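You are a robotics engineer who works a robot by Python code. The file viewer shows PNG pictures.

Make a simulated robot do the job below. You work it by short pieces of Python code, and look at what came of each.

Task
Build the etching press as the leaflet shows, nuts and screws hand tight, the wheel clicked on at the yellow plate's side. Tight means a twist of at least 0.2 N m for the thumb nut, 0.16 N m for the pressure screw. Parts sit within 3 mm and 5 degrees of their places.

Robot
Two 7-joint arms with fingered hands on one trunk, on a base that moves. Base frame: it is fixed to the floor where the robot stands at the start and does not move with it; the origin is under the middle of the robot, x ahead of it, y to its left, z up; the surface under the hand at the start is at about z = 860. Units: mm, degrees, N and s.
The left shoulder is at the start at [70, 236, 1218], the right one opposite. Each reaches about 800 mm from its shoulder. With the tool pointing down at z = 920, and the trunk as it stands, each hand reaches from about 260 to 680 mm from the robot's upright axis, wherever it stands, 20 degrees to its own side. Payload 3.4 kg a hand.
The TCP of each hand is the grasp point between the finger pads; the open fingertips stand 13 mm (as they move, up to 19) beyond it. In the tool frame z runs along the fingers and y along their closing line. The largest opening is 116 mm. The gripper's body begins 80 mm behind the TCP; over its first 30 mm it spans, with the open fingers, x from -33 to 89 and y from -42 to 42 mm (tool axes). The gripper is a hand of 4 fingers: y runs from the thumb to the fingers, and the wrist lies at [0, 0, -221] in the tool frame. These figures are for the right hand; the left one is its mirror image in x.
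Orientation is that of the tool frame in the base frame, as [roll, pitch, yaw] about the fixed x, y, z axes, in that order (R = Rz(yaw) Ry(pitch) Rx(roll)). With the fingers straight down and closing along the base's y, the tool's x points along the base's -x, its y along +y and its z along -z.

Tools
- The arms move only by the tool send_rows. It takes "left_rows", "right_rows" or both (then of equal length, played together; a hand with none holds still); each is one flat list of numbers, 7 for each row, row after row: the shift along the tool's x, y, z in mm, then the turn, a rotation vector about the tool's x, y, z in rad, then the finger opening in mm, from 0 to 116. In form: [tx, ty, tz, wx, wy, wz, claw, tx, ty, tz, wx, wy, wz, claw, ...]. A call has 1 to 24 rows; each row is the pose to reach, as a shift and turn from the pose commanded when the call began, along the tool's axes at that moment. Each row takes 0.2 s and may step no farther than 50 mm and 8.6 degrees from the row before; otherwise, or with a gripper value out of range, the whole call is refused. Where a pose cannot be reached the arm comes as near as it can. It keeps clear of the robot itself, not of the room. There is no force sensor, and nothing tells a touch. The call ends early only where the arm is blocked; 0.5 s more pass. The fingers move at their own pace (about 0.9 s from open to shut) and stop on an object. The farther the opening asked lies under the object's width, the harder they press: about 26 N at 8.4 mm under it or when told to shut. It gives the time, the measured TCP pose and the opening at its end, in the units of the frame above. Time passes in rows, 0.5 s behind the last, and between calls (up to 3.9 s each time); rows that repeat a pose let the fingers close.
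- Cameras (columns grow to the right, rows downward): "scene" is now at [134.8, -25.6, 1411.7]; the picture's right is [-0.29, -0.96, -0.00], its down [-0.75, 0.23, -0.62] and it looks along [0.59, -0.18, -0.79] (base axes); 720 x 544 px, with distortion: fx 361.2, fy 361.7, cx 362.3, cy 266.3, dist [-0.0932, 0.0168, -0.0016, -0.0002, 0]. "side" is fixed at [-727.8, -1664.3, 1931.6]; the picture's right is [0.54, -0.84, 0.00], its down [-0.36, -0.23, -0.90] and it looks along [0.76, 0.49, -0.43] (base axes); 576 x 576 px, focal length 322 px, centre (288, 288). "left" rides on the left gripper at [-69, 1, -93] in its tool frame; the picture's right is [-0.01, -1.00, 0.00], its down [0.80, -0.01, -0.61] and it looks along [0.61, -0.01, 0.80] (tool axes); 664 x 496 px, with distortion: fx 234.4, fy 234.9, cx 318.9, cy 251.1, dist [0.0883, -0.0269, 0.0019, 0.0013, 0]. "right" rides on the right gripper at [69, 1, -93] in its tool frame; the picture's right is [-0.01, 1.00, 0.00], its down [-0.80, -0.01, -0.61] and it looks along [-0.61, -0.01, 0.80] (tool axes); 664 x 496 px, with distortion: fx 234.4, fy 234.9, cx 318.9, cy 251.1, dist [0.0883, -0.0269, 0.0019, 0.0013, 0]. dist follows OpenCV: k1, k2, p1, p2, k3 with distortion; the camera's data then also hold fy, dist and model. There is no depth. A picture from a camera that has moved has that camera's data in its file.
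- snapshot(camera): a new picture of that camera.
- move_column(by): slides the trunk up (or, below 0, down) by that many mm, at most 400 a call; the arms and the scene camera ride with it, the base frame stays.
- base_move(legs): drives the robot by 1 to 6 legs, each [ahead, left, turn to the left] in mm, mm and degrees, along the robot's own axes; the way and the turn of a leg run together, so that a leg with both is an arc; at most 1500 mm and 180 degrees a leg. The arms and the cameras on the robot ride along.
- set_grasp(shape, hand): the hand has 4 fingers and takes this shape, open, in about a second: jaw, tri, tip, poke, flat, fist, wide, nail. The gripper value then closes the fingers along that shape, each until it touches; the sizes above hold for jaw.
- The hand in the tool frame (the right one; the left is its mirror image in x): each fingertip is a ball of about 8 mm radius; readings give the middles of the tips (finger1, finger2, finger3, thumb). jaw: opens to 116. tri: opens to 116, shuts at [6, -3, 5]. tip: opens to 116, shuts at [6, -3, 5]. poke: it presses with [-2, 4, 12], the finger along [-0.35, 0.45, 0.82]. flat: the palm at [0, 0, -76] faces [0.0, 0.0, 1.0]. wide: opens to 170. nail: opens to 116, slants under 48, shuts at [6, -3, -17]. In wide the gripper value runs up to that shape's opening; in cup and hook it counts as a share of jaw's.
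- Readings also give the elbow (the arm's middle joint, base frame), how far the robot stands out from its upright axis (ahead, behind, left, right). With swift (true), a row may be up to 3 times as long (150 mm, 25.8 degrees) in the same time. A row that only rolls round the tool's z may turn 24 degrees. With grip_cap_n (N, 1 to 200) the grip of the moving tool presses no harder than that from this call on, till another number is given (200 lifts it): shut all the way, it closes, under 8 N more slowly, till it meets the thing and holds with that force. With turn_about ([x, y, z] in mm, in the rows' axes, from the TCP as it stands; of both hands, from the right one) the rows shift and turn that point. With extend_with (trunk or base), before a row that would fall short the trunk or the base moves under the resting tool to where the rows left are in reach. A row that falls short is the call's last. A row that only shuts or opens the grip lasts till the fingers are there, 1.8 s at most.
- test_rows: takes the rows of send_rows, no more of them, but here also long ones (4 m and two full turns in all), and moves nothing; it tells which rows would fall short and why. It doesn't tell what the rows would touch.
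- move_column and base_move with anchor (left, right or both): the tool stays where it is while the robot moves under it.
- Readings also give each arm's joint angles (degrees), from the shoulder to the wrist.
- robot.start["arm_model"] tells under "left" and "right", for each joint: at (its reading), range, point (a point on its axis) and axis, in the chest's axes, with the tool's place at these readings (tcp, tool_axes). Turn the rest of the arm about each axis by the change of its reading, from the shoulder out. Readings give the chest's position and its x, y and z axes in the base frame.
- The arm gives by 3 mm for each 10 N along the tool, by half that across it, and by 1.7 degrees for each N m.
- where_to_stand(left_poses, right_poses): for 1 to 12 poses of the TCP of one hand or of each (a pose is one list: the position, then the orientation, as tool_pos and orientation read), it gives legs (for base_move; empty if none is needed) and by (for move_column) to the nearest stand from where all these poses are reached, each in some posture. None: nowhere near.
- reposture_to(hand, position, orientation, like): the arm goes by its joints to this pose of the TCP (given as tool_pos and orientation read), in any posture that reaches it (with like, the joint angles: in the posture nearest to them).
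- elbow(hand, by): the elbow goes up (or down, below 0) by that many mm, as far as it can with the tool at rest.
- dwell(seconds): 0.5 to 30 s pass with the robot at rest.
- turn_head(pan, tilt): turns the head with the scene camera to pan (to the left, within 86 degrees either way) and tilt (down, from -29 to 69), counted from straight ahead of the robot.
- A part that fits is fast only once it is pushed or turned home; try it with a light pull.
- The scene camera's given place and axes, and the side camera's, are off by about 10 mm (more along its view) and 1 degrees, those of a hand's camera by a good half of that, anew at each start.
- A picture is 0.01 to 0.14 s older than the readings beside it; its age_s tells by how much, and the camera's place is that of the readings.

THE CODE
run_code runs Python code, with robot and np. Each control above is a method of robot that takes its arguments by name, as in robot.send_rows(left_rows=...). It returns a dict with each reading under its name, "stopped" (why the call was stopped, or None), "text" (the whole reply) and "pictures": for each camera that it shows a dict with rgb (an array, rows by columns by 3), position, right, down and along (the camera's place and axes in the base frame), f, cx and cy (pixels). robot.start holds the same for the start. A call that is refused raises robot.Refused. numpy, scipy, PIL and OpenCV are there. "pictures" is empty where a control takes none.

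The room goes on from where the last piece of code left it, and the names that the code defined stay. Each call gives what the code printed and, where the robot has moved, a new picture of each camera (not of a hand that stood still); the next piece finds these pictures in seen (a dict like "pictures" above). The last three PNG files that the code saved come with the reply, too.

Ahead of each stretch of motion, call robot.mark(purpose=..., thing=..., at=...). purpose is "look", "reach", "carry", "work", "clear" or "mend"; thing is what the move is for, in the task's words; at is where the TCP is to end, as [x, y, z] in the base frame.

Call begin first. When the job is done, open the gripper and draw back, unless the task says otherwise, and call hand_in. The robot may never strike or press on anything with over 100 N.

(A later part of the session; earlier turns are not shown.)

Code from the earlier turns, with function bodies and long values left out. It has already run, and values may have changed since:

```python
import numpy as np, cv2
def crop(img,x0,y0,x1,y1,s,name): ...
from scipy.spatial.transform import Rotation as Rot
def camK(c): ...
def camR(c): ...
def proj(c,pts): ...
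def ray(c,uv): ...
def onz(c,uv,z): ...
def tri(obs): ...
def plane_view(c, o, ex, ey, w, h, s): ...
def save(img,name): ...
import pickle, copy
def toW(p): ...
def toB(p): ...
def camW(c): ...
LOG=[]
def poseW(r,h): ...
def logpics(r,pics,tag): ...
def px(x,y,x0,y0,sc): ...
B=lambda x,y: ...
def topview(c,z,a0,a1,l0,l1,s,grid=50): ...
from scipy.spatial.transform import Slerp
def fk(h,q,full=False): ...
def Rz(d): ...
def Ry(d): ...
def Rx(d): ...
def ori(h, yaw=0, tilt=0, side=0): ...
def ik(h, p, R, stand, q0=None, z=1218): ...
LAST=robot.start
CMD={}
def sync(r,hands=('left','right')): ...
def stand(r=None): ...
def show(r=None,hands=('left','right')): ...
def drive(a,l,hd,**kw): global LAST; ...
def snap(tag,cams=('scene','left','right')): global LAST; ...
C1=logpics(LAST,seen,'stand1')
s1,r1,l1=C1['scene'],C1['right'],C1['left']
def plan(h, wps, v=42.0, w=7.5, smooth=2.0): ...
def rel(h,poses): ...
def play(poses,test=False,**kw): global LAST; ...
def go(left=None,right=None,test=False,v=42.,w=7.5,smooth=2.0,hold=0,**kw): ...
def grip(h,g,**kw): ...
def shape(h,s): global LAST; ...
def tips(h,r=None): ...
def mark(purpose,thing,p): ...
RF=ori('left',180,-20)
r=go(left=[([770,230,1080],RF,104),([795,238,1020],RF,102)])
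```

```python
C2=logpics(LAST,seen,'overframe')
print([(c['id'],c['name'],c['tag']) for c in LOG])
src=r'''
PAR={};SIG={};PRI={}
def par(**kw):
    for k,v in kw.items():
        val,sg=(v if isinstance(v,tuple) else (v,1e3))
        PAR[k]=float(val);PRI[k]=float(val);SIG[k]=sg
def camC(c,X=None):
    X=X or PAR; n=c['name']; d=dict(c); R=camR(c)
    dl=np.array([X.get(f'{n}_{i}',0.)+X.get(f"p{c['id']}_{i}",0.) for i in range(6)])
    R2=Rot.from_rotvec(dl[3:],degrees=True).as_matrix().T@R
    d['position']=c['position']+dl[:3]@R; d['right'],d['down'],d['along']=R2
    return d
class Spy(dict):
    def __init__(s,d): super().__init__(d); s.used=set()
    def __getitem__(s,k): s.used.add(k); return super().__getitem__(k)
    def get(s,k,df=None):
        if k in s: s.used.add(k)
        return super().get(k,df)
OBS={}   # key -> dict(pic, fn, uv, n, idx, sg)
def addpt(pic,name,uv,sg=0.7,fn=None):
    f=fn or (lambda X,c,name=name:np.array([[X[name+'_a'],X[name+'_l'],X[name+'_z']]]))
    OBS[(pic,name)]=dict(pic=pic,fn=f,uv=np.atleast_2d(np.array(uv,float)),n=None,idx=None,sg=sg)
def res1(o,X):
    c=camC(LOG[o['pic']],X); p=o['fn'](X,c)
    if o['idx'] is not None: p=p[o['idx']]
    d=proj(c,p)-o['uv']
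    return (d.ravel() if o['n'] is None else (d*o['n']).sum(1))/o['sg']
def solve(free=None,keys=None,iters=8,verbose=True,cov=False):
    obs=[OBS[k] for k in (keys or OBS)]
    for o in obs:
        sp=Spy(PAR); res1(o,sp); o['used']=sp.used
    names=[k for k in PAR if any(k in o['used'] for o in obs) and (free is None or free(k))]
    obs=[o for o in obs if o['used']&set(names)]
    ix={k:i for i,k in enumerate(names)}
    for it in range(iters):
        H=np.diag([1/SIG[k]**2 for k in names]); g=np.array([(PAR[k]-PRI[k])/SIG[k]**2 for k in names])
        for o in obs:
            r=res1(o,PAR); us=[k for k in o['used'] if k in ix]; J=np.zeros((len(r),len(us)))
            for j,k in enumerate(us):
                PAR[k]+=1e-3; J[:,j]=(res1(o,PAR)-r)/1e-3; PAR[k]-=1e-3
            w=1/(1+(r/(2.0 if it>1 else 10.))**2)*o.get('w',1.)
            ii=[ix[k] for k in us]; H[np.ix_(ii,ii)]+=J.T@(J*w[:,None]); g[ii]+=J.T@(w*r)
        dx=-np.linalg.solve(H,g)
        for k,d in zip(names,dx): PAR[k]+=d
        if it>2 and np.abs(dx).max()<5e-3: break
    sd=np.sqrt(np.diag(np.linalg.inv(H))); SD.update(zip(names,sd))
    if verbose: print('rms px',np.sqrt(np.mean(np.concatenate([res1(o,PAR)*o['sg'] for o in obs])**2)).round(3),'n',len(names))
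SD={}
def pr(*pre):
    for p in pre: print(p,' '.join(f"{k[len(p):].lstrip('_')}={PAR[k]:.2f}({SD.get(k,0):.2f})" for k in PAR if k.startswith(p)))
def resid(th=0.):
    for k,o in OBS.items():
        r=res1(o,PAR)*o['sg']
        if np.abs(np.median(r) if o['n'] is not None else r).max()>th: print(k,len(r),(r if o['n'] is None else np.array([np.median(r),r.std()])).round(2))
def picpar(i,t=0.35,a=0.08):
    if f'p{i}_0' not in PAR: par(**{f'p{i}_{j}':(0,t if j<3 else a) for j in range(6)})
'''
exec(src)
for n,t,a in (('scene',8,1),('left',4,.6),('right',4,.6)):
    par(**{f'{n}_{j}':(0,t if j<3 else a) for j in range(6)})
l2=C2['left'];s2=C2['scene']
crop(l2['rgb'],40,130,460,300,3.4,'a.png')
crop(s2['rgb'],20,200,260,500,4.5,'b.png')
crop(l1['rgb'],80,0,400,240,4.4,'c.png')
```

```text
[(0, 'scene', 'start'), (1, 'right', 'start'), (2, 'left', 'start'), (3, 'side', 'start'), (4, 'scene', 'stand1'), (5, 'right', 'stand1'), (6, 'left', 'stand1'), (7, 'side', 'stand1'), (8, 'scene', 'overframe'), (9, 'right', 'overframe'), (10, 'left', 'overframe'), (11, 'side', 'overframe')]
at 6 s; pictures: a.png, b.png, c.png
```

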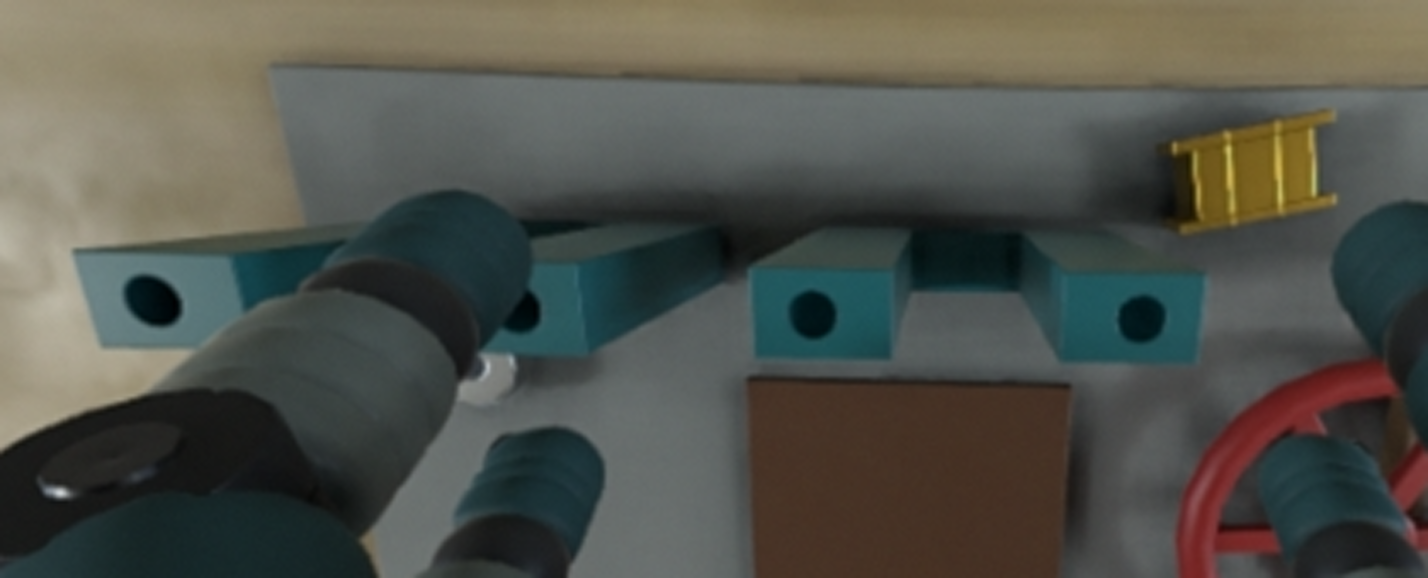

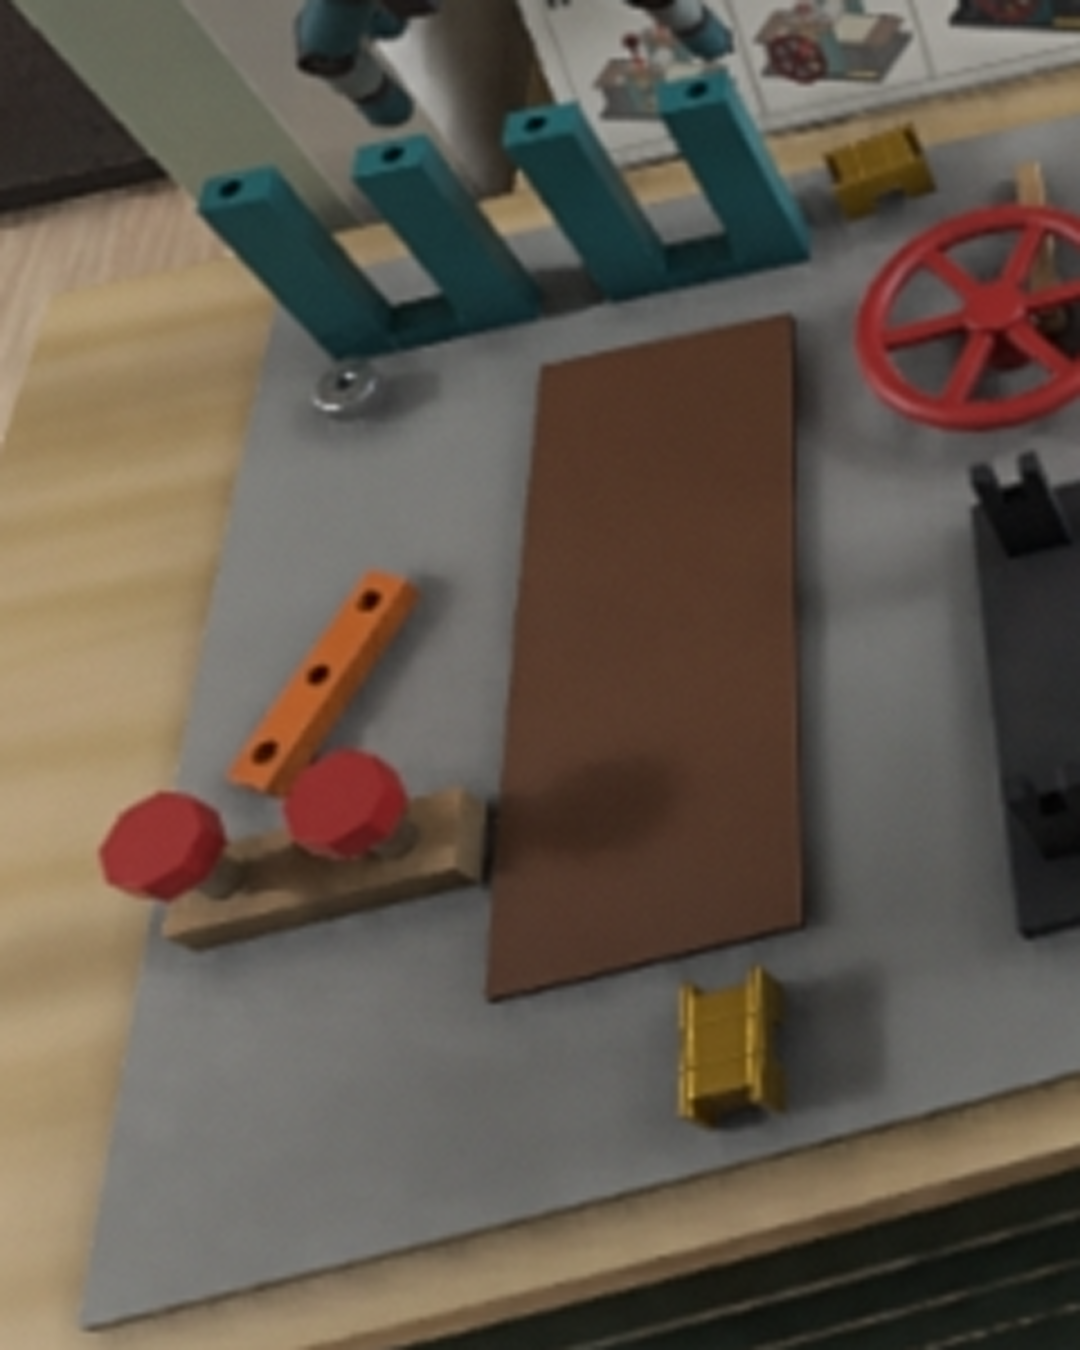

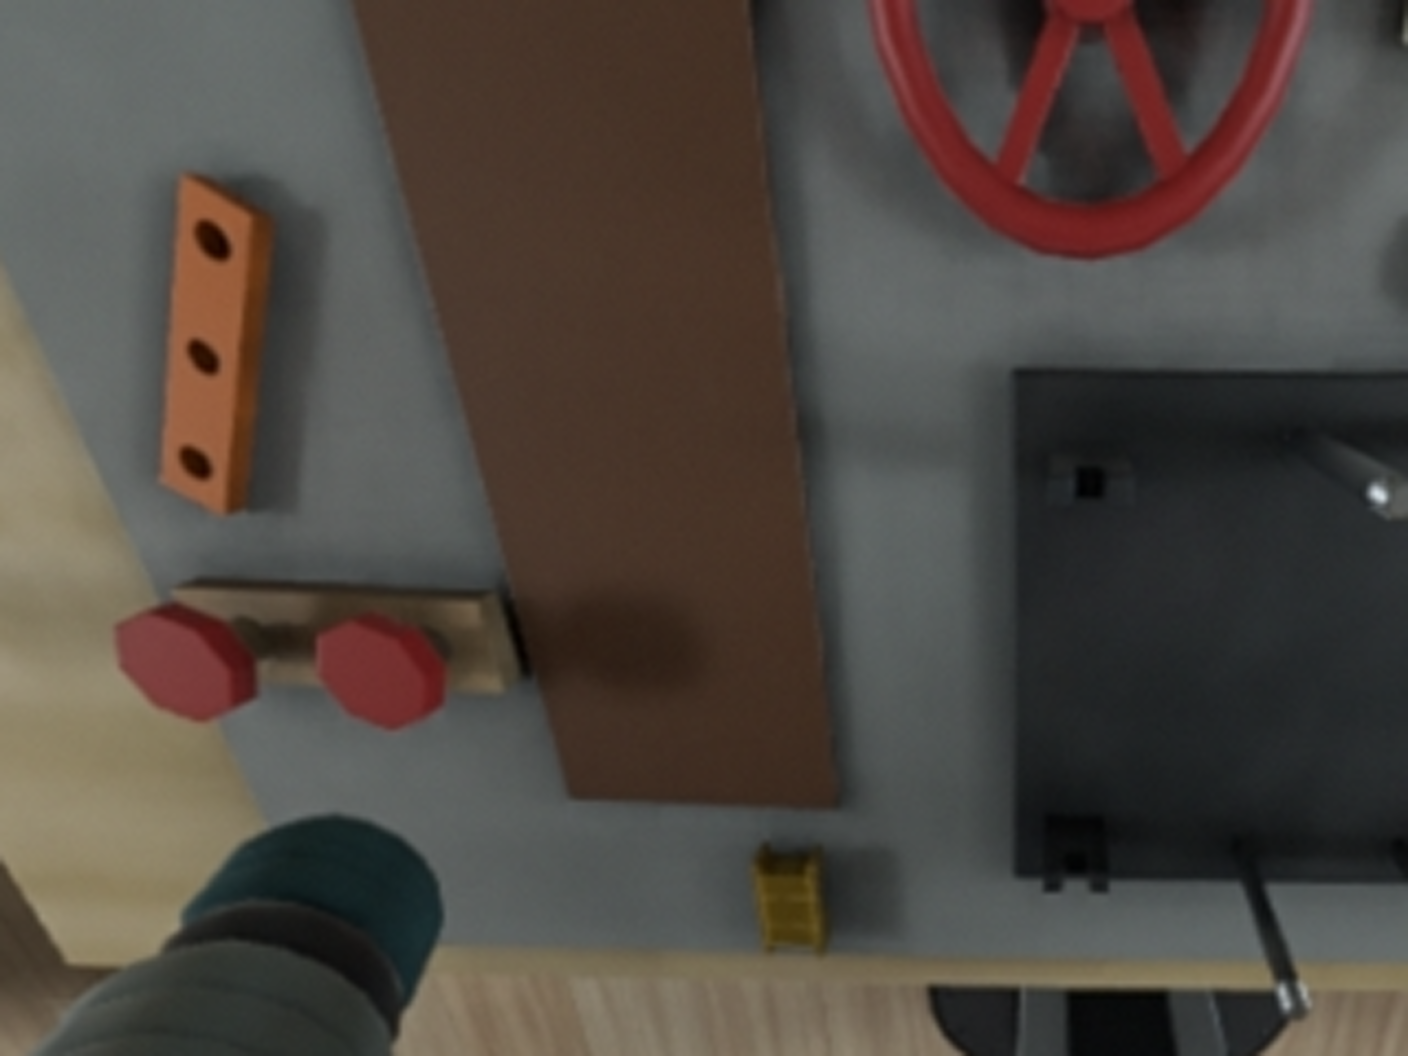

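```python
def pts(pic,x0,y0,sc,sg=0.6,**kw):
    picpar(pic)
    for name,(x,y) in kw.items():
        uv=px(x,y,x0,y0,sc)
        if name+'_a' not in PAR:
            p=onz(camC(LOG[pic]),uv,880)[0]; par(**{name+'_a':p[0],name+'_l':p[1],name+'_z':(880,100)})
        addpt(pic,name,uv,sg)
pts(10,40,130,3.4,F1L=(153,300),F2L=(813,314),F2R=(1142,318),matFL=(272,66),bedFL=(749,380),bedFR=(1071,386))
pts(8,20,200,4.5,F1L=(230,189),F1R=(392,154),F2L=(535,124),F2R=(697,90),bedFL=(541,366),bedFR=(792,316),bedNL=(487,997),bedNR=(801,925),bLf=(370,600),bLm=(318,674),bLn=(264,751),matNL=(82,1329))
pts(6,80,0,4.4,bLf=(212,240),bLm=(203,356),bLn=(195,463),bedNL=(568,798),bedNR=(839,807))
pts(6,380,0,5,feNL=(97,47),feNR=(860,96),nutA=(195,298),rodFL=(92,566),rodFR=(422,565),rodNR=(210,1152),yFL=(146,962),yNL=(133,1003),bRn=(1225,20),matNR=(1105,1100))
pts(4,360,170,7,bRn=(386,455),bRm=(429,387),bRf=(467,321),matFR=(735,101),feFR=(48,315),feNR=(133,551))
pts(0,100,140,5,F1L=(352,103),F1R=(500,96),F2R=(785,85),bedFL=(589,328),bedFR=(824,323),bedNL=(440,843),bedNR=(731,835),bLf=(400,495),bLm=(344,547),bLn=(287,601),matNL=(47,1042),rodFL=(1172,286))
pts(0,340,140,5,feFL=(18,226),feFR=(408,226),feNR=(435,373),feNL=(13,374),bRn=(617,347),bRm=(654,311),bRf=(689,276),yFL=(229,816),yFR=(418,809),yNR=(426,847),yNL=(234,856),matNR=(1280,936),rodFR=(158,279),rodNR=(188,588),nutA=(103,452))
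pts(1,130,110,4,yNR=(979,301),yNL=(1151,340),yFL=(1132,381),yFR=(963,342),bRn=(553,707),bRm=(505,730),bRf=(456,751),feNR=(728,716),feNL=(1055,782),feFL=(980,890),feFR=(680,833))
pts(1,0,0,1,1.0,matNR=(139,76))
pts(2,0,0,1,1.0,matNL=(146,78),bedNL=(245,45),bedNR=(322,74))
pts(5,0,0,1,1.0,matNR=(187,71),yNR=(447,121),yFR=(443,136),yFL=(501,134),yNL=(505,120),feNR=(380,266),feFR=(371,301),bRm=(323,277))
pts(10,0,0,1,1.0,bedNL=(267,428),bedNR=(344,430),feFL=(544,208),nutA=(633,323))
solve(iters=15)
pr('scene','left','right'); resid(1.2)
for n in sorted({k[:-2] for k in PAR if k.endswith('_a')}): pr(n+'_')
```

```text
rms px 7.066 n 156
scene 0=-10.11(3.02) 1=-11.92(3.33) 2=3.63(2.65) 3=-0.14(0.23) 4=0.68(0.19) 5=0.41(0.25)
left 0=0.31(3.06) 1=-5.57(2.26) 2=6.13(2.33) 3=0.50(0.26) 4=-0.20(0.26) 5=0.12(0.15)
right 0=-1.53(2.49) 1=0.62(2.69) 2=-7.44(2.51) 3=-0.24(0.26) 4=-0.04(0.29) 5=-0.23(0.25)
(2, 'matNL') 2 [ 1.25 -0.39]
(2, 'bedNL') 2 [-1.56 -0.1 ]
(5, 'bRm') 2 [-0.23  2.04]
(10, 'nutA') 2 [-95.86   8.8 ]
F1L_ a=808.37(2.58) l=384.06(3.35) z=969.09(3.19)
F1R_ a=809.36(12.70) l=320.67(7.20) z=967.44(9.92)
F2L_ a=807.00(2.42) l=263.34(2.97) z=968.53(3.25)
F2R_ a=806.43(2.34) l=198.83(2.85) z=968.11(2.96)
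bLf_ a=664.90(3.11) l=359.96(3.51) z=877.84(3.59)
bLm_ a=637.40(3.10) l=376.20(3.54) z=877.68(3.60)
bLn_ a=609.47(3.09) l=391.77(3.58) z=878.61(3.63)
bRf_ a=765.47(5.15) l=-287.84(2.95) z=875.33(5.31)
bRm_ a=739.50(4.30) l=-263.80(2.58) z=878.34(4.67)
bRn_ a=718.67(2.71) l=-241.82(2.40) z=877.20(3.54)
bedFL_ a=768.11(2.69) l=302.04(3.06) z=871.94(3.41)
bedFR_ a=766.14(2.56) l=196.41(2.84) z=869.65(3.23)
bedNL_ a=499.85(2.82) l=307.50(3.16) z=870.31(3.52)
bedNR_ a=497.49(2.65) l=201.55(2.93) z=870.34(3.42)
feFL_ a=805.77(2.50) l=18.87(2.71) z=882.34(3.08)
feFR_ a=798.60(4.32) l=-162.24(2.53) z=881.67(4.29)
feNL_ a=708.90(2.69) l=22.41(2.66) z=881.65(3.41)
feNR_ a=699.96(2.61) l=-156.89(2.36) z=883.15(3.37)
matFL_ a=857.10(9.70) l=420.36(75.15) z=879.97(99.71)
matFR_ a=831.93(104.26) l=-414.41(79.27) z=880.15(99.14)
matNL_ a=430.22(3.14) l=436.95(3.97) z=860.32(4.53)
matNR_ a=422.08(2.34) l=-422.45(2.77) z=861.85(4.53)
nutA_ a=664.91(2.59) l=-13.51(2.60) z=878.78(3.55)
rodFL_ a=622.32(2.30) l=35.10(2.62) z=1006.93(2.99)
rodFR_ a=621.52(2.24) l=-28.65(2.53) z=1007.71(3.01)
rodNR_ a=485.86(2.31) l=-26.84(2.47) z=1006.33(3.12)
yFL_ a=486.22(2.40) l=-46.38(2.46) z=880.03(3.47)
yFR_ a=486.46(2.49) l=-113.82(2.36) z=878.06(3.88)
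yNL_ a=470.69(2.38) l=-46.71(2.46) z=877.97(3.50)
yNR_ a=470.41(2.43) l=-114.16(2.35) z=878.01(3.87)
at 6 s; pictures: none, as the robot has not moved
```

```python
del OBS[(10,'nutA')]; solve()
def sph(c,ctr,r,n=48):
    v=ctr-c['position']; d=np.linalg.norm(v); v=v/d
    e1=np.cross(v,camR(c)[1]); e1/=np.linalg.norm(e1); e2=np.cross(v,e1); t=np.linspace(0,2*np.pi,n,endpoint=False)
    return ctr-v*r*r/d+r*np.sqrt(1-r*r/d/d)*(np.outer(np.cos(t),e1)+np.outer(np.sin(t),e2))
def view(c,box=None,sc=4,curves=(),points=(),gain=1.,gam=1.,name=None,grid=0):
    if isinstance(c,int): c=LOG[c]
    H,W=c['rgb'].shape[:2]; x0,y0,x1,y1=[int(v) for v in (box or (0,0,W,H))]; x0=max(x0,0);y0=max(y0,0);x1=min(x1,W);y1=min(y1,H)
    im=cv2.resize(c['rgb'][y0:y1,x0:x1],None,fx=sc,fy=sc,interpolation=cv2.INTER_CUBIC)
    if gain!=1 or gam!=1: im=np.clip(255*(im/255.*gain)**gam,0,255).astype(np.uint8)
    cc=camC(c); T=lambda uv:((uv-[x0,y0]+.5)*sc-.5)
    cols=[(255,255,0),(0,255,255),(255,0,255),(0,255,0),(255,128,0)]
    for i,cv in enumerate(curves):
        uv=proj(cc,cv); uv=uv[uv[:,0]>-5e3]
        if len(uv)>1: cv2.polylines(im,[(T(uv)*16).astype(np.int32)],False,cols[i%5],1,cv2.LINE_AA,4)
    for uv in points:
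        q=(T(np.array(uv))*16).astype(int); cv2.circle(im,(int(q[0]),int(q[1])),24,(255,0,0),-1,cv2.LINE_AA,4)
    if name: save(im,name); print(name,'pic',c['id'],'x0,y0,sc',x0,y0,sc)
    return im
for nm,i in (('a',6),('b',10),('c',5)):
    c=LOG[i]; cc=camC(c); tp=tips(c['name'],c['rd'])
    view(c,(110,170,560,340),3.2,[sph(cc,t,8) for t in tp],gain=1.5,name=nm+'.png')
```

```text
rms px 0.329 n 156
a.png pic 6 x0,y0,sc 110 170 3.2
b.png pic 10 x0,y0,sc 110 170 3.2
c.png pic 5 x0,y0,sc 110 170 3.2
at 6 s; pictures: a.png, b.png, c.png
```

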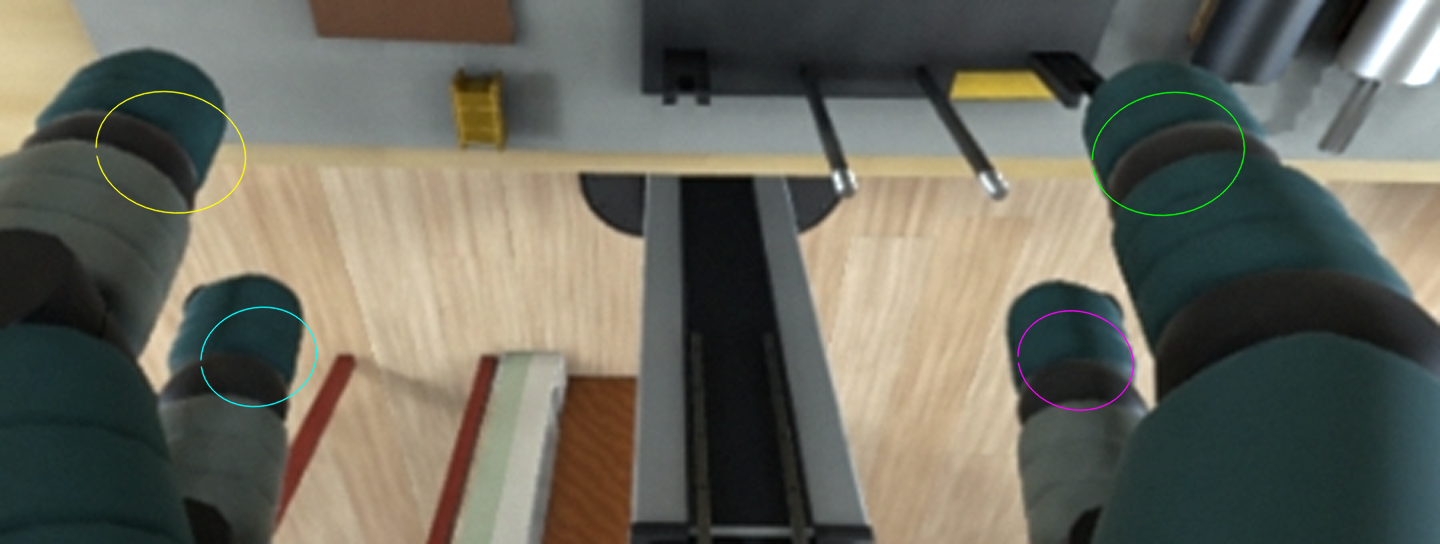

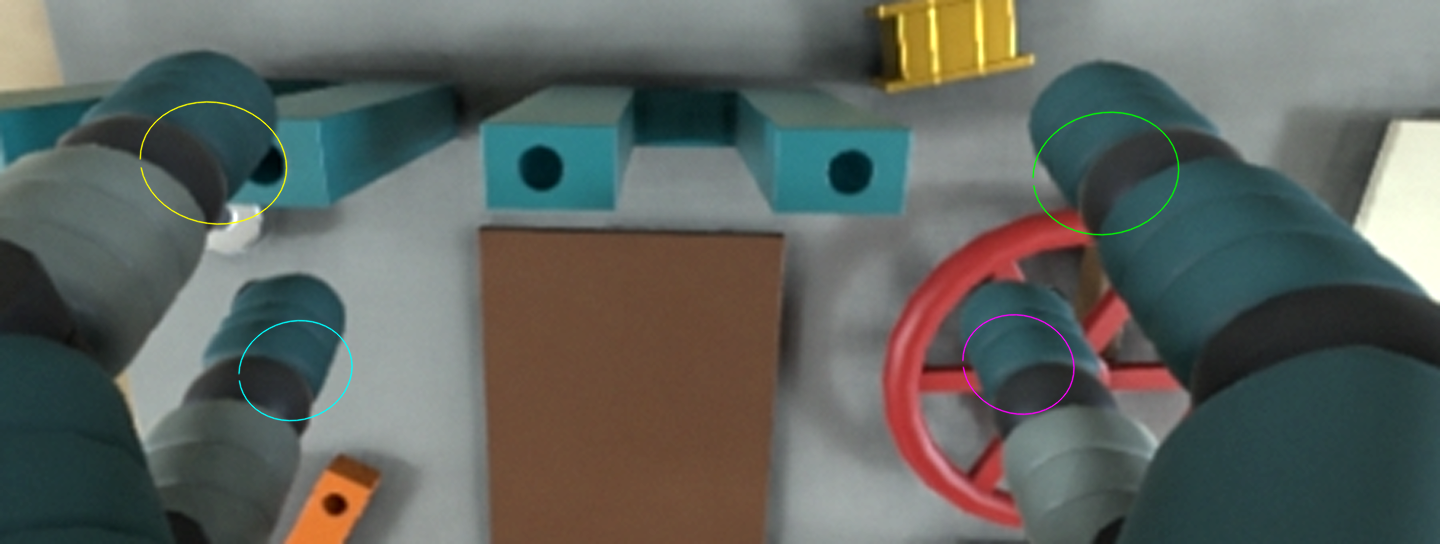

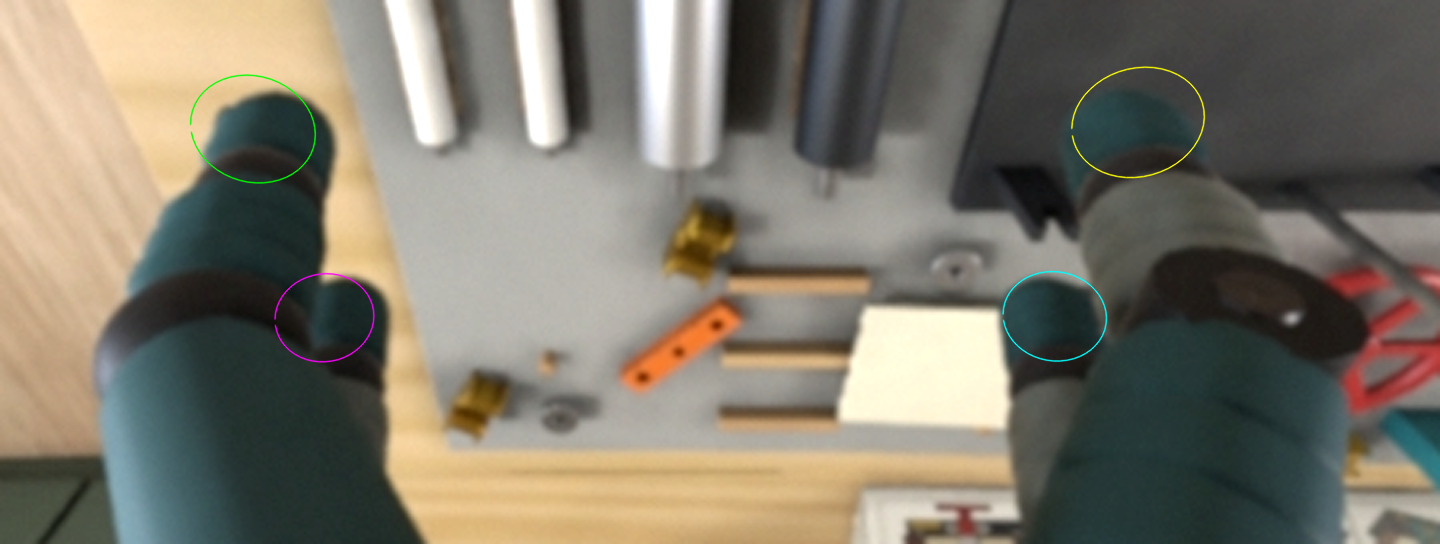

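```python
src2=r'''
from scipy.ndimage import map_coordinates, gaussian_filter1d
def edge(pic,name,fn,rng=3.,idx=None,chan=None,sign=0,sg=0.5,minstr=4.,w=None,along=1.5):
    picpar(pic); c=LOG[pic]; cc=camC(c); uv=proj(cc,fn(PAR,cc)); H,W=c['rgb'].shape[:2]
    tg=np.gradient(uv,axis=0); ln=np.linalg.norm(tg,axis=1); tg/=ln[:,None]+1e-9; nr=np.c_[-tg[:,1],tg[:,0]]
    img=c['rgb'].astype(float)
    if chan is not None: img=(img@np.array(chan,float))[...,None]
    ss=np.arange(-rng-1.5,rng+1.51,.25); I=[];U=[];N=[]
    for i in (range(len(uv)) if idx is None else idx):
        if not(rng+3<uv[i,0]<W-rng-3 and rng+3<uv[i,1]<H-rng-3) or ln[i]>500: continue
        q=uv[i]+ss[:,None,None]*nr[i]+np.linspace(-along,along,5)[None,:,None]*tg[i]
        pf=np.stack([map_coordinates(img[...,k],[q[...,1],q[...,0]],order=1).mean(1) for k in range(img.shape[2])],1)
        d=gaussian_filter1d(pf,2.5,axis=0,order=1,mode='nearest')*4
        m=d[:,0]*sign if sign else np.linalg.norm(d,axis=1)/np.sqrt(d.shape[1])
        j=6+np.argmax(m[6:-6])
        if m[j]<minstr or m[j-1]>m[j] or m[j+1]>m[j]: continue
        o=.5*(m[j-1]-m[j+1])/(m[j-1]-2*m[j]+m[j+1]-1e-9)
        I.append(i);U.append(uv[i]+(ss[j]+o*.25)*nr[i]);N.append(nr[i])
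    OBS.pop((pic,name),None)
    if len(I)<2: return None
    OBS[(pic,name)]=dict(pic=pic,fn=fn,uv=np.array(U),n=np.array(N),idx=np.array(I),sg=sg,w=w or min(1,3/len(I)),args=dict(idx=idx,chan=chan,sign=sign,sg=sg,minstr=minstr,w=w,along=along))
    return OBS[(pic,name)]
def redo(rng=2.,sel=lambda k:True):
    for k,o in list(OBS.items()):
        if 'args' in o and sel(k): edge(k[0],k[1],o['fn'],rng,**o['args'])
def showobs(pic,box=None,sc=3,name='a.png',sel=lambda k:True,extra=(),**kw):
    os_=[o for k,o in OBS.items() if k[0]==pic and sel(k)]; cc=camC(LOG[pic])
    return view(pic,box,sc,[o['fn'](PAR,cc) for o in os_ if o['n'] is not None]+list(extra),[u for o in os_ for u in o['uv']],name=name,**kw)
def tipfn(pic,k,gap):
    c=LOG[pic]; h=c['name']; p,R=poseW(c['rd'],h); m=1 if h=='right' else -1
    sx,sy=[(1,1),(-1,1),(-1,-1),(1,-1)][k]
    def f(X,cc):
        R2=R; 
        ctr=p+R@np.array([m*sx*19,sy*(gap/2+8+X['tip_y']),5+X['tip_z']])
        # undo this picture's pose noise: tips ride with the camera
        X0={k_:X[k_] for k_ in (f'{h}_{i}' for i in range(6))}; c0=camC(c,X0)
        q=sph(c0,ctr,X['tip_r'],48)
        return cc['position']+((q-c0['position'])@camR(c0).T)@camR(cc)
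    return f
'''
exec(src2)
par(tip_r=(8,.5),tip_y=(0,.4),tip_z=(0,.7))
def addman(pic,name,fn,uvs,sg=0.7):
    picpar(pic); cc=camC(LOG[pic]); uv=proj(cc,fn(PAR,cc)); tg=np.gradient(uv,axis=0); tg/=np.linalg.norm(tg,axis=1)[:,None]; nr=np.c_[-tg[:,1],tg[:,0]]
    uvs=np.array(uvs,float); I=np.array([np.argmin(np.linalg.norm(uv-u,axis=1)) for u in uvs])
    OBS[(pic,name)]=dict(pic=pic,fn=fn,uv=uvs,n=nr[I],idx=I,sg=sg)
Q=lambda L:[px(x,y,110,170,3.2) for x,y in L]
man={(6,0):[(148,49),(185,58),(212,80),(226,115)],(6,1):[(253,274),(285,285),(301,310)],(6,2):[(1058,281),(1025,291),(1008,320)],(6,3):[(1150,62),(1110,76),(1086,112)],
(5,3):[(280,93),(312,106),(332,140)],(5,2):[(350,279),(375,291),(387,315)],(5,1):[(1050,280),(1015,292),(1003,320)],(5,0):[(1120,91),(1085,105),(1062,140)]}
PAR['left_1']=-1;PAR['left_2']=2;PAR['right_1']=-2;PAR['right_2']=0
for it in range(4):
    for (i,k),L in man.items(): addman(i,f'tip{k}',tipfn(i,k,116),Q(L),.6)
    solve()
pr('scene','left','right','tip'); resid(1.0)
showobs(6,(110,170,560,340),3.2,'a.png',gain=1.5);showobs(5,(110,170,560,340),3.2,'b.png',gain=1.5)
view(10,(110,170,560,340),3.2,[tipfn(10,k,101.7)(PAR,camC(LOG[10])) for k in range(4)],gain=1.5,name='c.png');
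```

```text
rms px 0.413 n 159
rms px 0.359 n 159
rms px 0.358 n 159
rms px 0.358 n 159
scene 0=-6.32(1.86) 1=-11.91(2.39) 2=-0.76(1.43) 3=-0.27(0.21) 4=0.65(0.15) 5=0.19(0.15)
left 0=1.99(0.43) 1=-1.35(0.62) 2=6.43(0.74) 3=0.09(0.20) 4=0.01(0.16) 5=-0.11(0.09)
right 0=-2.89(0.63) 1=-1.06(0.68) 2=-12.65(0.81) 3=-0.21(0.19) 4=-0.04(0.21) 5=-0.44(0.11)
tip r=7.61(0.28) y=0.28(0.28) z=0.19(0.67)
(2, 'matNL') 2 [ 1.14 -0.37]
(2, 'bedNL') 2 [-1.62 -0.  ]
(5, 'yFL') 2 [-1.04  0.5 ]
(5, 'feNR') 2 [ 1.04 -0.44]
(5, 'bRm') 2 [-0.3   2.07]
(10, 'bedNR') 2 [-1.14 -0.24]
a.png pic 6 x0,y0,sc 110 170 3.2
b.png pic 5 x0,y0,sc 110 170 3.2
c.png pic 10 x0,y0,sc 110 170 3.2
at 6 s; pictures: a.png, b.png, c.png
```

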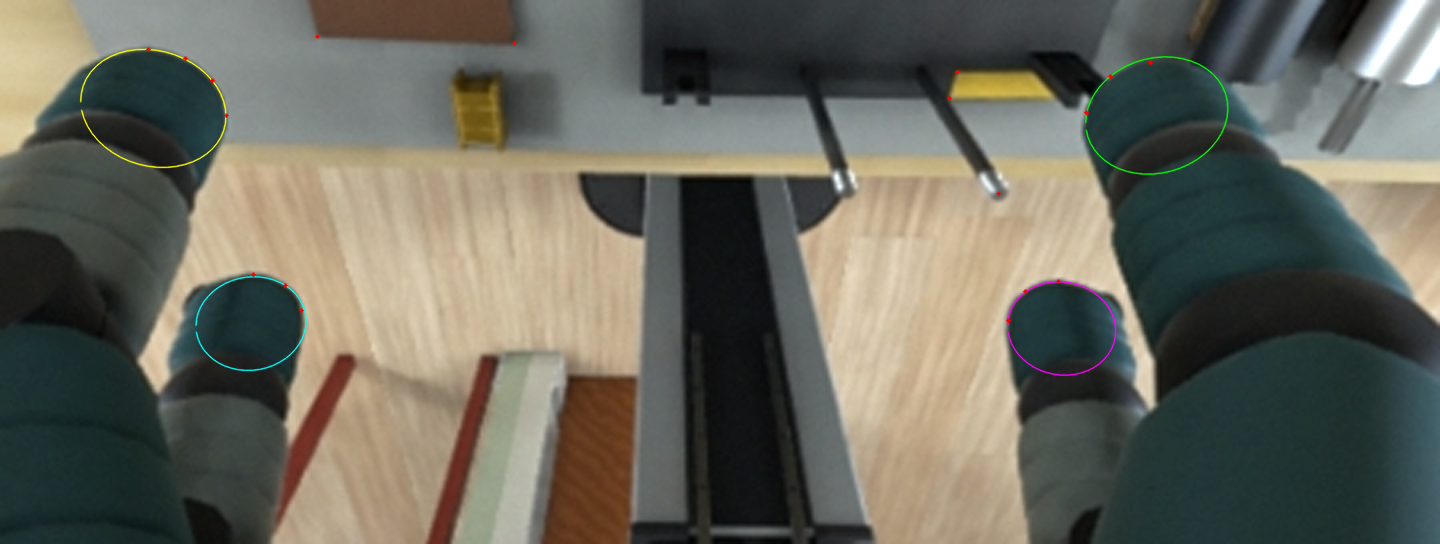

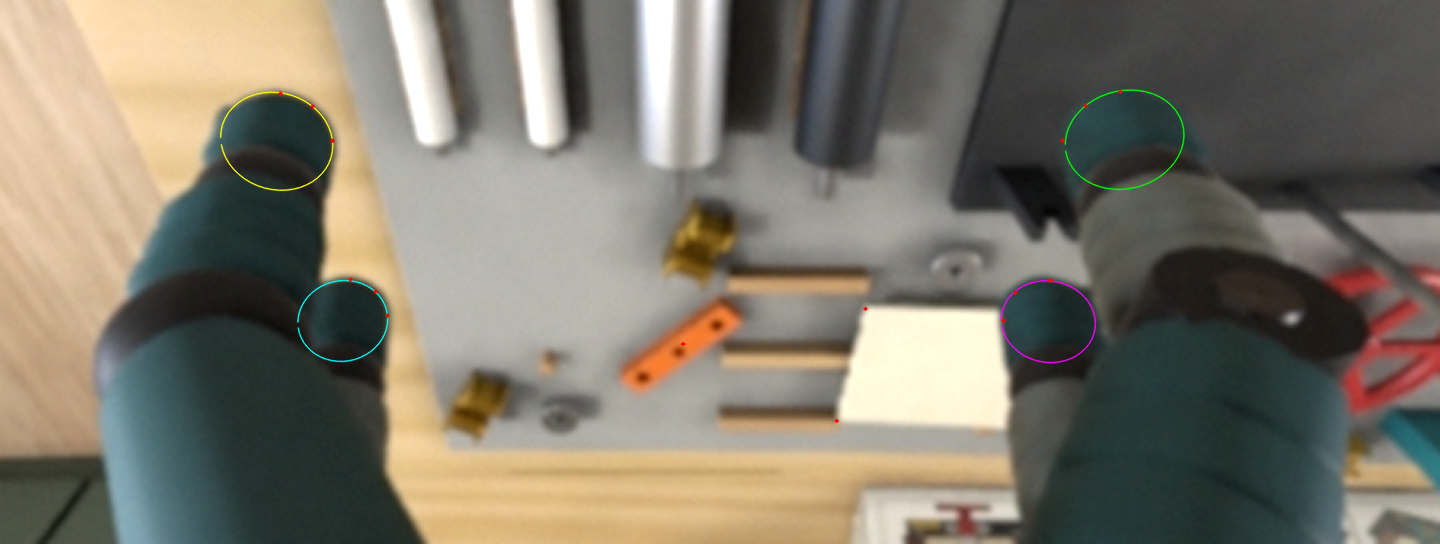

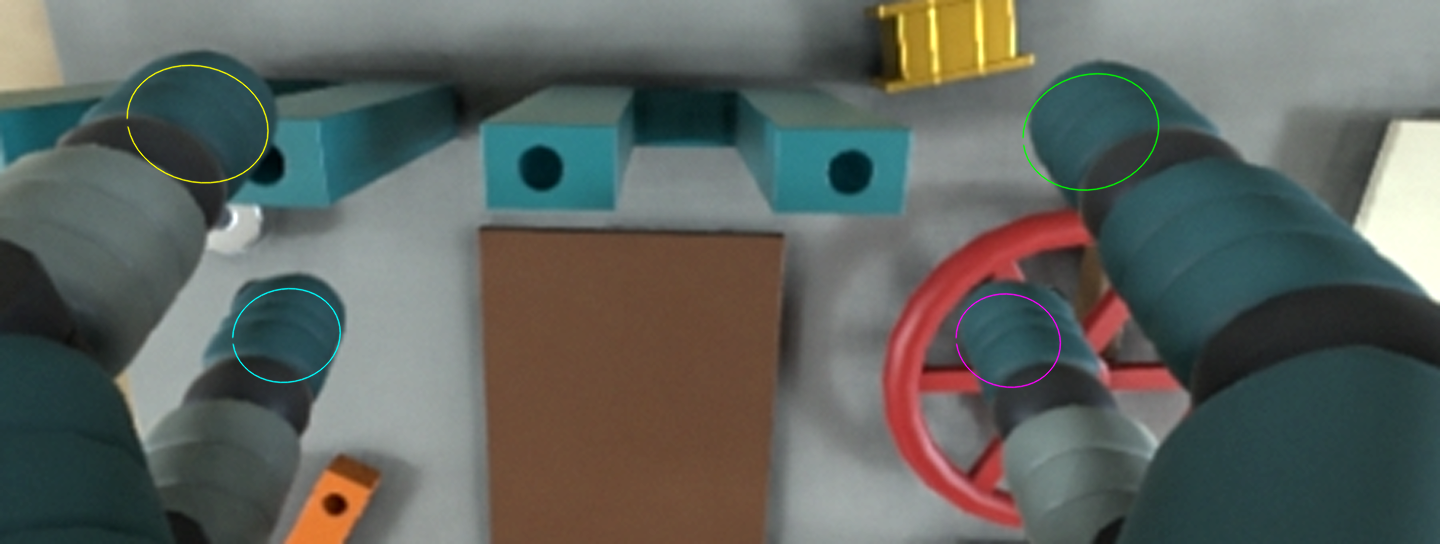

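```python
for c in LOG:
    if c['name'] in('left','right'):
        p,R=poseW(c['rd'],c['name']); print(c['id'],c['name'],(R.T@(c['position']-p)).round(2),np.round(R.T@c['right'],4).tolist(),np.round(R.T@c['along'],4).tolist())
for i in range(3):
    r=robot.snapshot(camera='left'); c=r['pictures']['left']; print(c['position'],np.round(c['along'],4).tolist(),c['age_s'],np.abs(c['rgb'].astype(float)-LOG[10]['rgb']).mean())
print(toB(LOG[10]['position']), LAST['left_tool_pos'], LAST['pictures'].keys())
```

```text
1 right [ 67.74   0.26 -91.02] [-0.0094, 1.0, 0.0009] [-0.6049, -0.0064, 0.7962]
2 left [-69.34   1.06 -92.02] [-0.0077, -1.0, -0.0005] [0.6068, -0.005, 0.7949]
5 right [ 69.18  -0.93 -92.8 ] [-0.0084, 1.0, -0.0018] [-0.6065, -0.0037, 0.7951]
6 left [-68.43   0.42 -94.82] [-0.0059, -1.0, -0.0003] [0.6057, -0.0037, 0.7957]
9 right [ 68.9   -1.44 -93.08] [-0.0089, 1.0, -0.0013] [-0.6066, -0.0044, 0.7949]
10 left [-70.29  -0.91 -93.07] [-0.0073, -1.0, 0.0001] [0.6089, -0.0043, 0.7932]
[ 863.6   28.8 1131.5] [-0.2931, 0.0681, -0.9536] 0.047 2.282199361963985
[ 863.6   28.8 1131.5] [-0.2931, 0.0681, -0.9536] 0.047 3.7638234389169583
[ 863.6   28.8 1131.5] [-0.2931, 0.0681, -0.9536] 0.047 1.0818101033164917
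[ 863.6   28.8 1131.5] [830.6, 37.9, 1020.0] dict_keys([])
at 6 s; pictures: none, as the robot has not moved
```

```python
for a,b,c in ((0,1,2),(4,5,6)):
    s_,r_,l_=LOG[a],LOG[b],LOG[c]; Rs=camR(s_)
    print('cams',(Rs@(r_['position']-s_['position'])).round(2),(Rs@(l_['position']-s_['position'])).round(2),Rot.from_matrix(Rs@camR(r_).T).as_rotvec(degrees=True).round(3),Rot.from_matrix(Rs@camR(l_).T).as_rotvec(degrees=True).round(3))
    print('tools',(Rs@(poseW(s_['rd'],'right')[0]-s_['position'])).round(2),(Rs@(poseW(s_['rd'],'left')[0]-s_['position'])).round(2),(Rs@(toW(s_['rd']['chest position'])-s_['position'])).round(2))
print(LOG[4]['position'],LOG[8]['position'],LOG[5]['position'],LOG[9]['position'])
r=robot.snapshot(camera='right');print(toW(r['pictures']['right']['position']))
```

```text
cams [217.52 -57.16 309.82] [-216.88 -202.97  316.35] [-14.59   1.37 166.59] [-75.13  -0.2  -18.5 ]
tools [198.06 -51.95 421.47] [-195.98  -94.01  347.46] [ 15.28 224.33  69.77]
cams [218.09 -56.33 308.05] [-216.17 -203.29  313.66] [-14.71   1.42 166.56] [-75.09  -0.22 -18.51]
tools [197.27 -50.58 421.77] [-196.01  -93.14  347.33] [ 14.75 223.64  70.07]
[ 254.67    7.43 1411.8 ] [ 256.12    7.79 1412.5 ] [ 417.89 -268.58 1204.9 ] [ 419.27 -269.16 1205.6 ]
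[ 419.27 -269.16 1205.6 ]
at 6 s; pictures: none, as the robot has not moved
```

```python
src3=r'''
def _m(p,r,a):
    r=np.array(r,float);a=np.array(a,float);a/=np.linalg.norm(a);r-=a*(r@a);r/=np.linalg.norm(r);return np.array(p,float),np.array([r,np.cross(a,r),a])
MNT={'left':_m([-69,.6,-93],[-.008,-1,0],[.6068,-.0048,.7949]),'right':_m([69,.6,-93],[-.008,1,0],[-.6068,-.0048,.7949])}
def fuse(c):
    if c['name'] not in MNT or c.get('fused'): return
    p,R=poseW(c['rd'],c['name']); mp,mR=MNT[c['name']]; p2=p+R@mp; R2=mR@R.T
    c['raw']=(c['position'].copy(),camR(c)); c['fused']=True
    if np.linalg.norm(p2-c['position'])>5: print('no fuse',c['id']); return
    c['position']=(c['position']+p2)/2; Rm=Rot.from_matrix([camR(c),R2]).mean().as_matrix(); c['right'],c['down'],c['along']=Rm
def toolof(c,X=None):
    X=X or PAR
    if isinstance(c,int): c=LOG[c]
    R=camR(c); dl=np.array([X.get(f"p{c['id']}_{i}",0.) for i in range(6)])
    R2=Rot.from_rotvec(dl[3:],degrees=True).as_matrix().T@R; pos=c['position']+dl[:3]@R
    mp,mR=MNT[c['name']]; Rt=R2.T@mR
    return pos-Rt@mp,Rt
def tipfn(pic,k,gap):
    c=LOG[pic]; h=c['name']; m=1 if h=='right' else -1
    sx,sy=[(1,1),(-1,1),(-1,-1),(1,-1)][k]
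    def f(X,cc):
        p,R=toolof(c,X); return sph(cc,p+R@np.array([m*sx*19,sy*(gap/2+8+X['tip_y']),5+X['tip_z']]),X['tip_r'],48)
    return f
def picpar(i,t=None,a=0.07):
    t=t or (0.55 if LOG[i]['name'] in MNT else 0.7)
    if f'p{i}_0' not in PAR: par(**{f'p{i}_{j}':(0,t if j<3 else a) for j in range(6)})
def look(tag,cams=('scene','left','right')):
    out={}
    for k in cams:
        r=robot.snapshot(camera=k); c=logpics(LAST,{k:r['pictures'][k]},tag)[k]; fuse(c); c['cmd']=copy.deepcopy(CMD); picpar(c['id']); out[k]=c['id']
    print(tag,out); return out
def seg(p,q,n=12,m=0.08): return p+np.linspace(m,1-m,n)[:,None]*(q-p)
def loc(X,o,v):  # point of object o (a,l,z,yaw) from its own axes
    return np.array([X[o+'_a'],X[o+'_l'],X[o+'_z']])+np.array(v,float)@Rz(X[o+'_yaw']).T
def rectfn(o,side,dz=0.,n=14,m=0.06):
    c1,c2={'N':((-1,1),(-1,-1)),'F':((1,1),(1,-1)),'L':((-1,1),(1,1)),'R':((-1,-1),(1,-1))}[side]
    def f(X,c):
        h=np.array([X[o+'_A'],X[o+'_L']])/2; d=-X[dz] if isinstance(dz,str) else dz
        return seg(loc(X,o,[*(h*c1),d]),loc(X,o,[*(h*c2),d]),n,m)
    return f
def circ(ctr,r,n=24,e1=(1,0,0),e2=(0,1,0)):
    t=np.linspace(0,2*np.pi,n,endpoint=False); return ctr+r*(np.outer(np.cos(t),e1)+np.outer(np.sin(t),e2))
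'''
exec(src3)
for c in LOG:
    if c['id']!=9: fuse(c)
for k in PAR:
    if k[0]=='p' and k[1].isdigit(): SIG[k]=(0.55 if LOG[int(k[1:].split('_')[0])]['name'] in MNT else .7) if int(k[-1])<3 else .07
del OBS[(5,'bRm')]
man[(10,0)]=[(203,51),(240,62),(266,85),(277,115)];man[(10,1)]=[(295,274),(328,285),(345,312)];man[(10,2)]=[(1005,282),(975,294),(961,320)];man[(10,3)]=[(1100,62),(1058,76),(1031,115)]
for it in range(3):
    for (i,k),L in man.items(): addman(i,f'tip{k}',tipfn(i,k,102 if i==10 else 116),Q(L),.6)
    solve()
pr('scene','left','right','tip'); resid(1.0)
for n in sorted({k[:-2] for k in PAR if k.endswith('_a')}): pr(n+'_')
```

```text
rms px 0.33 n 159
rms px 0.326 n 159
rms px 0.326 n 159
scene 0=-4.74(1.91) 1=-11.94(2.43) 2=-2.14(1.50) 3=-0.29(0.21) 4=0.52(0.15) 5=0.19(0.15)
left 0=2.44(0.40) 1=-0.31(0.60) 2=4.91(0.68) 3=-0.04(0.19) 4=-0.04(0.15) 5=-0.17(0.07)
right 0=-4.75(0.64) 1=-1.10(0.66) 2=-12.77(0.76) 3=-0.10(0.19) 4=0.14(0.21) 5=-0.36(0.11)
tip r=7.58(0.24) y=0.39(0.26) z=0.30(0.67)
(6, 'matNR') 2 [-1.25  0.08]
(2, 'matNL') 2 [ 1.26 -0.36]
(2, 'bedNL') 2 [-1.75  0.13]
(5, 'feNR') 2 [ 1.09 -0.23]
(10, 'bedNR') 2 [-1.04 -0.39]
F1L_ a=801.05(0.77) l=382.31(1.22) z=971.89(1.59)
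F1R_ a=802.34(12.52) l=319.04(6.69) z=970.35(9.75)
F2L_ a=800.41(0.76) l=261.76(0.70) z=971.31(1.84)
F2R_ a=800.20(0.74) l=197.23(0.65) z=970.82(1.50)
bLf_ a=656.20(1.34) l=356.73(1.47) z=882.64(2.20)
bLm_ a=628.71(1.31) l=372.84(1.50) z=882.55(2.17)
bLn_ a=600.79(1.29) l=388.26(1.54) z=883.58(2.15)
bRf_ a=761.09(4.63) l=-289.42(2.17) z=878.26(4.37)
bRm_ a=735.91(4.14) l=-265.81(1.90) z=880.85(4.10)
bRn_ a=713.61(1.35) l=-243.29(1.39) z=880.41(2.01)
bedFL_ a=760.57(1.03) l=300.03(0.95) z=875.27(1.82)
bedFR_ a=759.16(1.02) l=194.48(0.82) z=872.88(1.70)
bedNL_ a=491.92(1.15) l=303.80(1.11) z=875.41(1.69)
bedNR_ a=490.11(1.11) l=198.03(0.96) z=875.44(1.64)
feFL_ a=799.93(1.18) l=17.47(1.22) z=885.66(1.72)
feFR_ a=793.11(3.50) l=-163.53(1.27) z=884.96(3.24)
feNL_ a=702.20(1.22) l=20.63(0.87) z=885.52(2.10)
feNR_ a=694.43(1.22) l=-158.52(1.08) z=886.57(1.84)
matFL_ a=848.97(8.04) l=420.59(74.90) z=879.97(99.72)
matFR_ a=830.90(104.09) l=-417.79(78.45) z=880.16(99.15)
matNL_ a=421.74(1.38) l=432.52(2.19) z=865.80(3.10)
matNR_ a=417.81(1.11) l=-424.59(2.04) z=867.45(2.85)
nutA_ a=658.31(1.17) l=-15.30(1.01) z=883.67(2.31)
rodFL_ a=616.91(0.82) l=32.59(0.77) z=1010.30(1.67)
rodFR_ a=616.50(0.82) l=-31.20(0.90) z=1011.04(1.65)
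rodNR_ a=480.50(1.05) l=-30.23(0.94) z=1010.65(1.59)
yFL_ a=480.08(1.01) l=-49.57(0.97) z=884.90(1.76)
yFR_ a=480.60(1.21) l=-116.79(1.06) z=882.88(2.39)
yNL_ a=464.55(0.99) l=-50.00(0.97) z=882.93(1.76)
yNR_ a=464.60(1.14) l=-117.21(1.05) z=882.89(2.35)
at 6 s; pictures: none, as the robot has not moved
```

```python
src4=r'''
def silfn(o,side,t,n=14,m=0.06):
    top=rectfn(o,side,0.,n,m); bot=rectfn(o,side,t,n,m); nv={'N':(-1,0,0),'F':(1,0,0),'L':(0,1,0),'R':(0,-1,0)}[side]
    def f(X,c):
        p=top(X,c); out=(c['position']-p[0])@(Rz(X[o+'_yaw'])@nv)>0
        return bot(X,c) if out else p
    return f
def cylsil(pf,qf,rf,s,n=10,m=0.05):
    def f(X,c):
        p,q=pf(X),qf(X); r=rf(X); ax=(q-p)/np.linalg.norm(q-p); v=c['position']-p; v=v-ax*(v@ax); d=np.linalg.norm(v); v/=d
        off=r*(r/d*v+s*np.sqrt(1-r*r/d/d)*np.cross(ax,v)); return seg(p+off,q+off,n,m)
    return f
'''
exec(src4)
par(mat_a=632,mat_l=4,mat_z=866,mat_yaw=-.3,mat_A=426,mat_L=857,mat_t=(2,.5))
par(bed_a=625.5,bed_l=249,bed_z=875,bed_yaw=-.8,bed_A=269,bed_L=106,bed_t=(5,2))
par(felt_a=747.5,felt_l=-71,felt_z=885.5,felt_yaw=-2.3,felt_A=98,felt_L=180,felt_t=(3,2))
par(base_a=548.5,base_l=1,base_z=880,base_yaw=-.3,base_A=174,base_L=248,base_t=(14,3))
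par(yel_a=472.4,yel_l=-83.5,yel_z=882.5,yel_yaw=-.3,yel_A=16,yel_L=67.5)
for nm,i in (('a',0),('b',6),('c',10)):
    cc=camC(LOG[i]); view(i,None,2,[silfn(o,s_,o+'_t' if o!='yel' else 0.)(PAR,cc) for o in('mat','bed','felt','base','yel') for s_ in 'NFLR'],name=nm+'.png')
```

```text
a.png pic 0 x0,y0,sc 0 0 2
b.png pic 6 x0,y0,sc 0 0 2
c.png pic 10 x0,y0,sc 0 0 2
at 6 s; pictures: a.png, b.png, c.png
```

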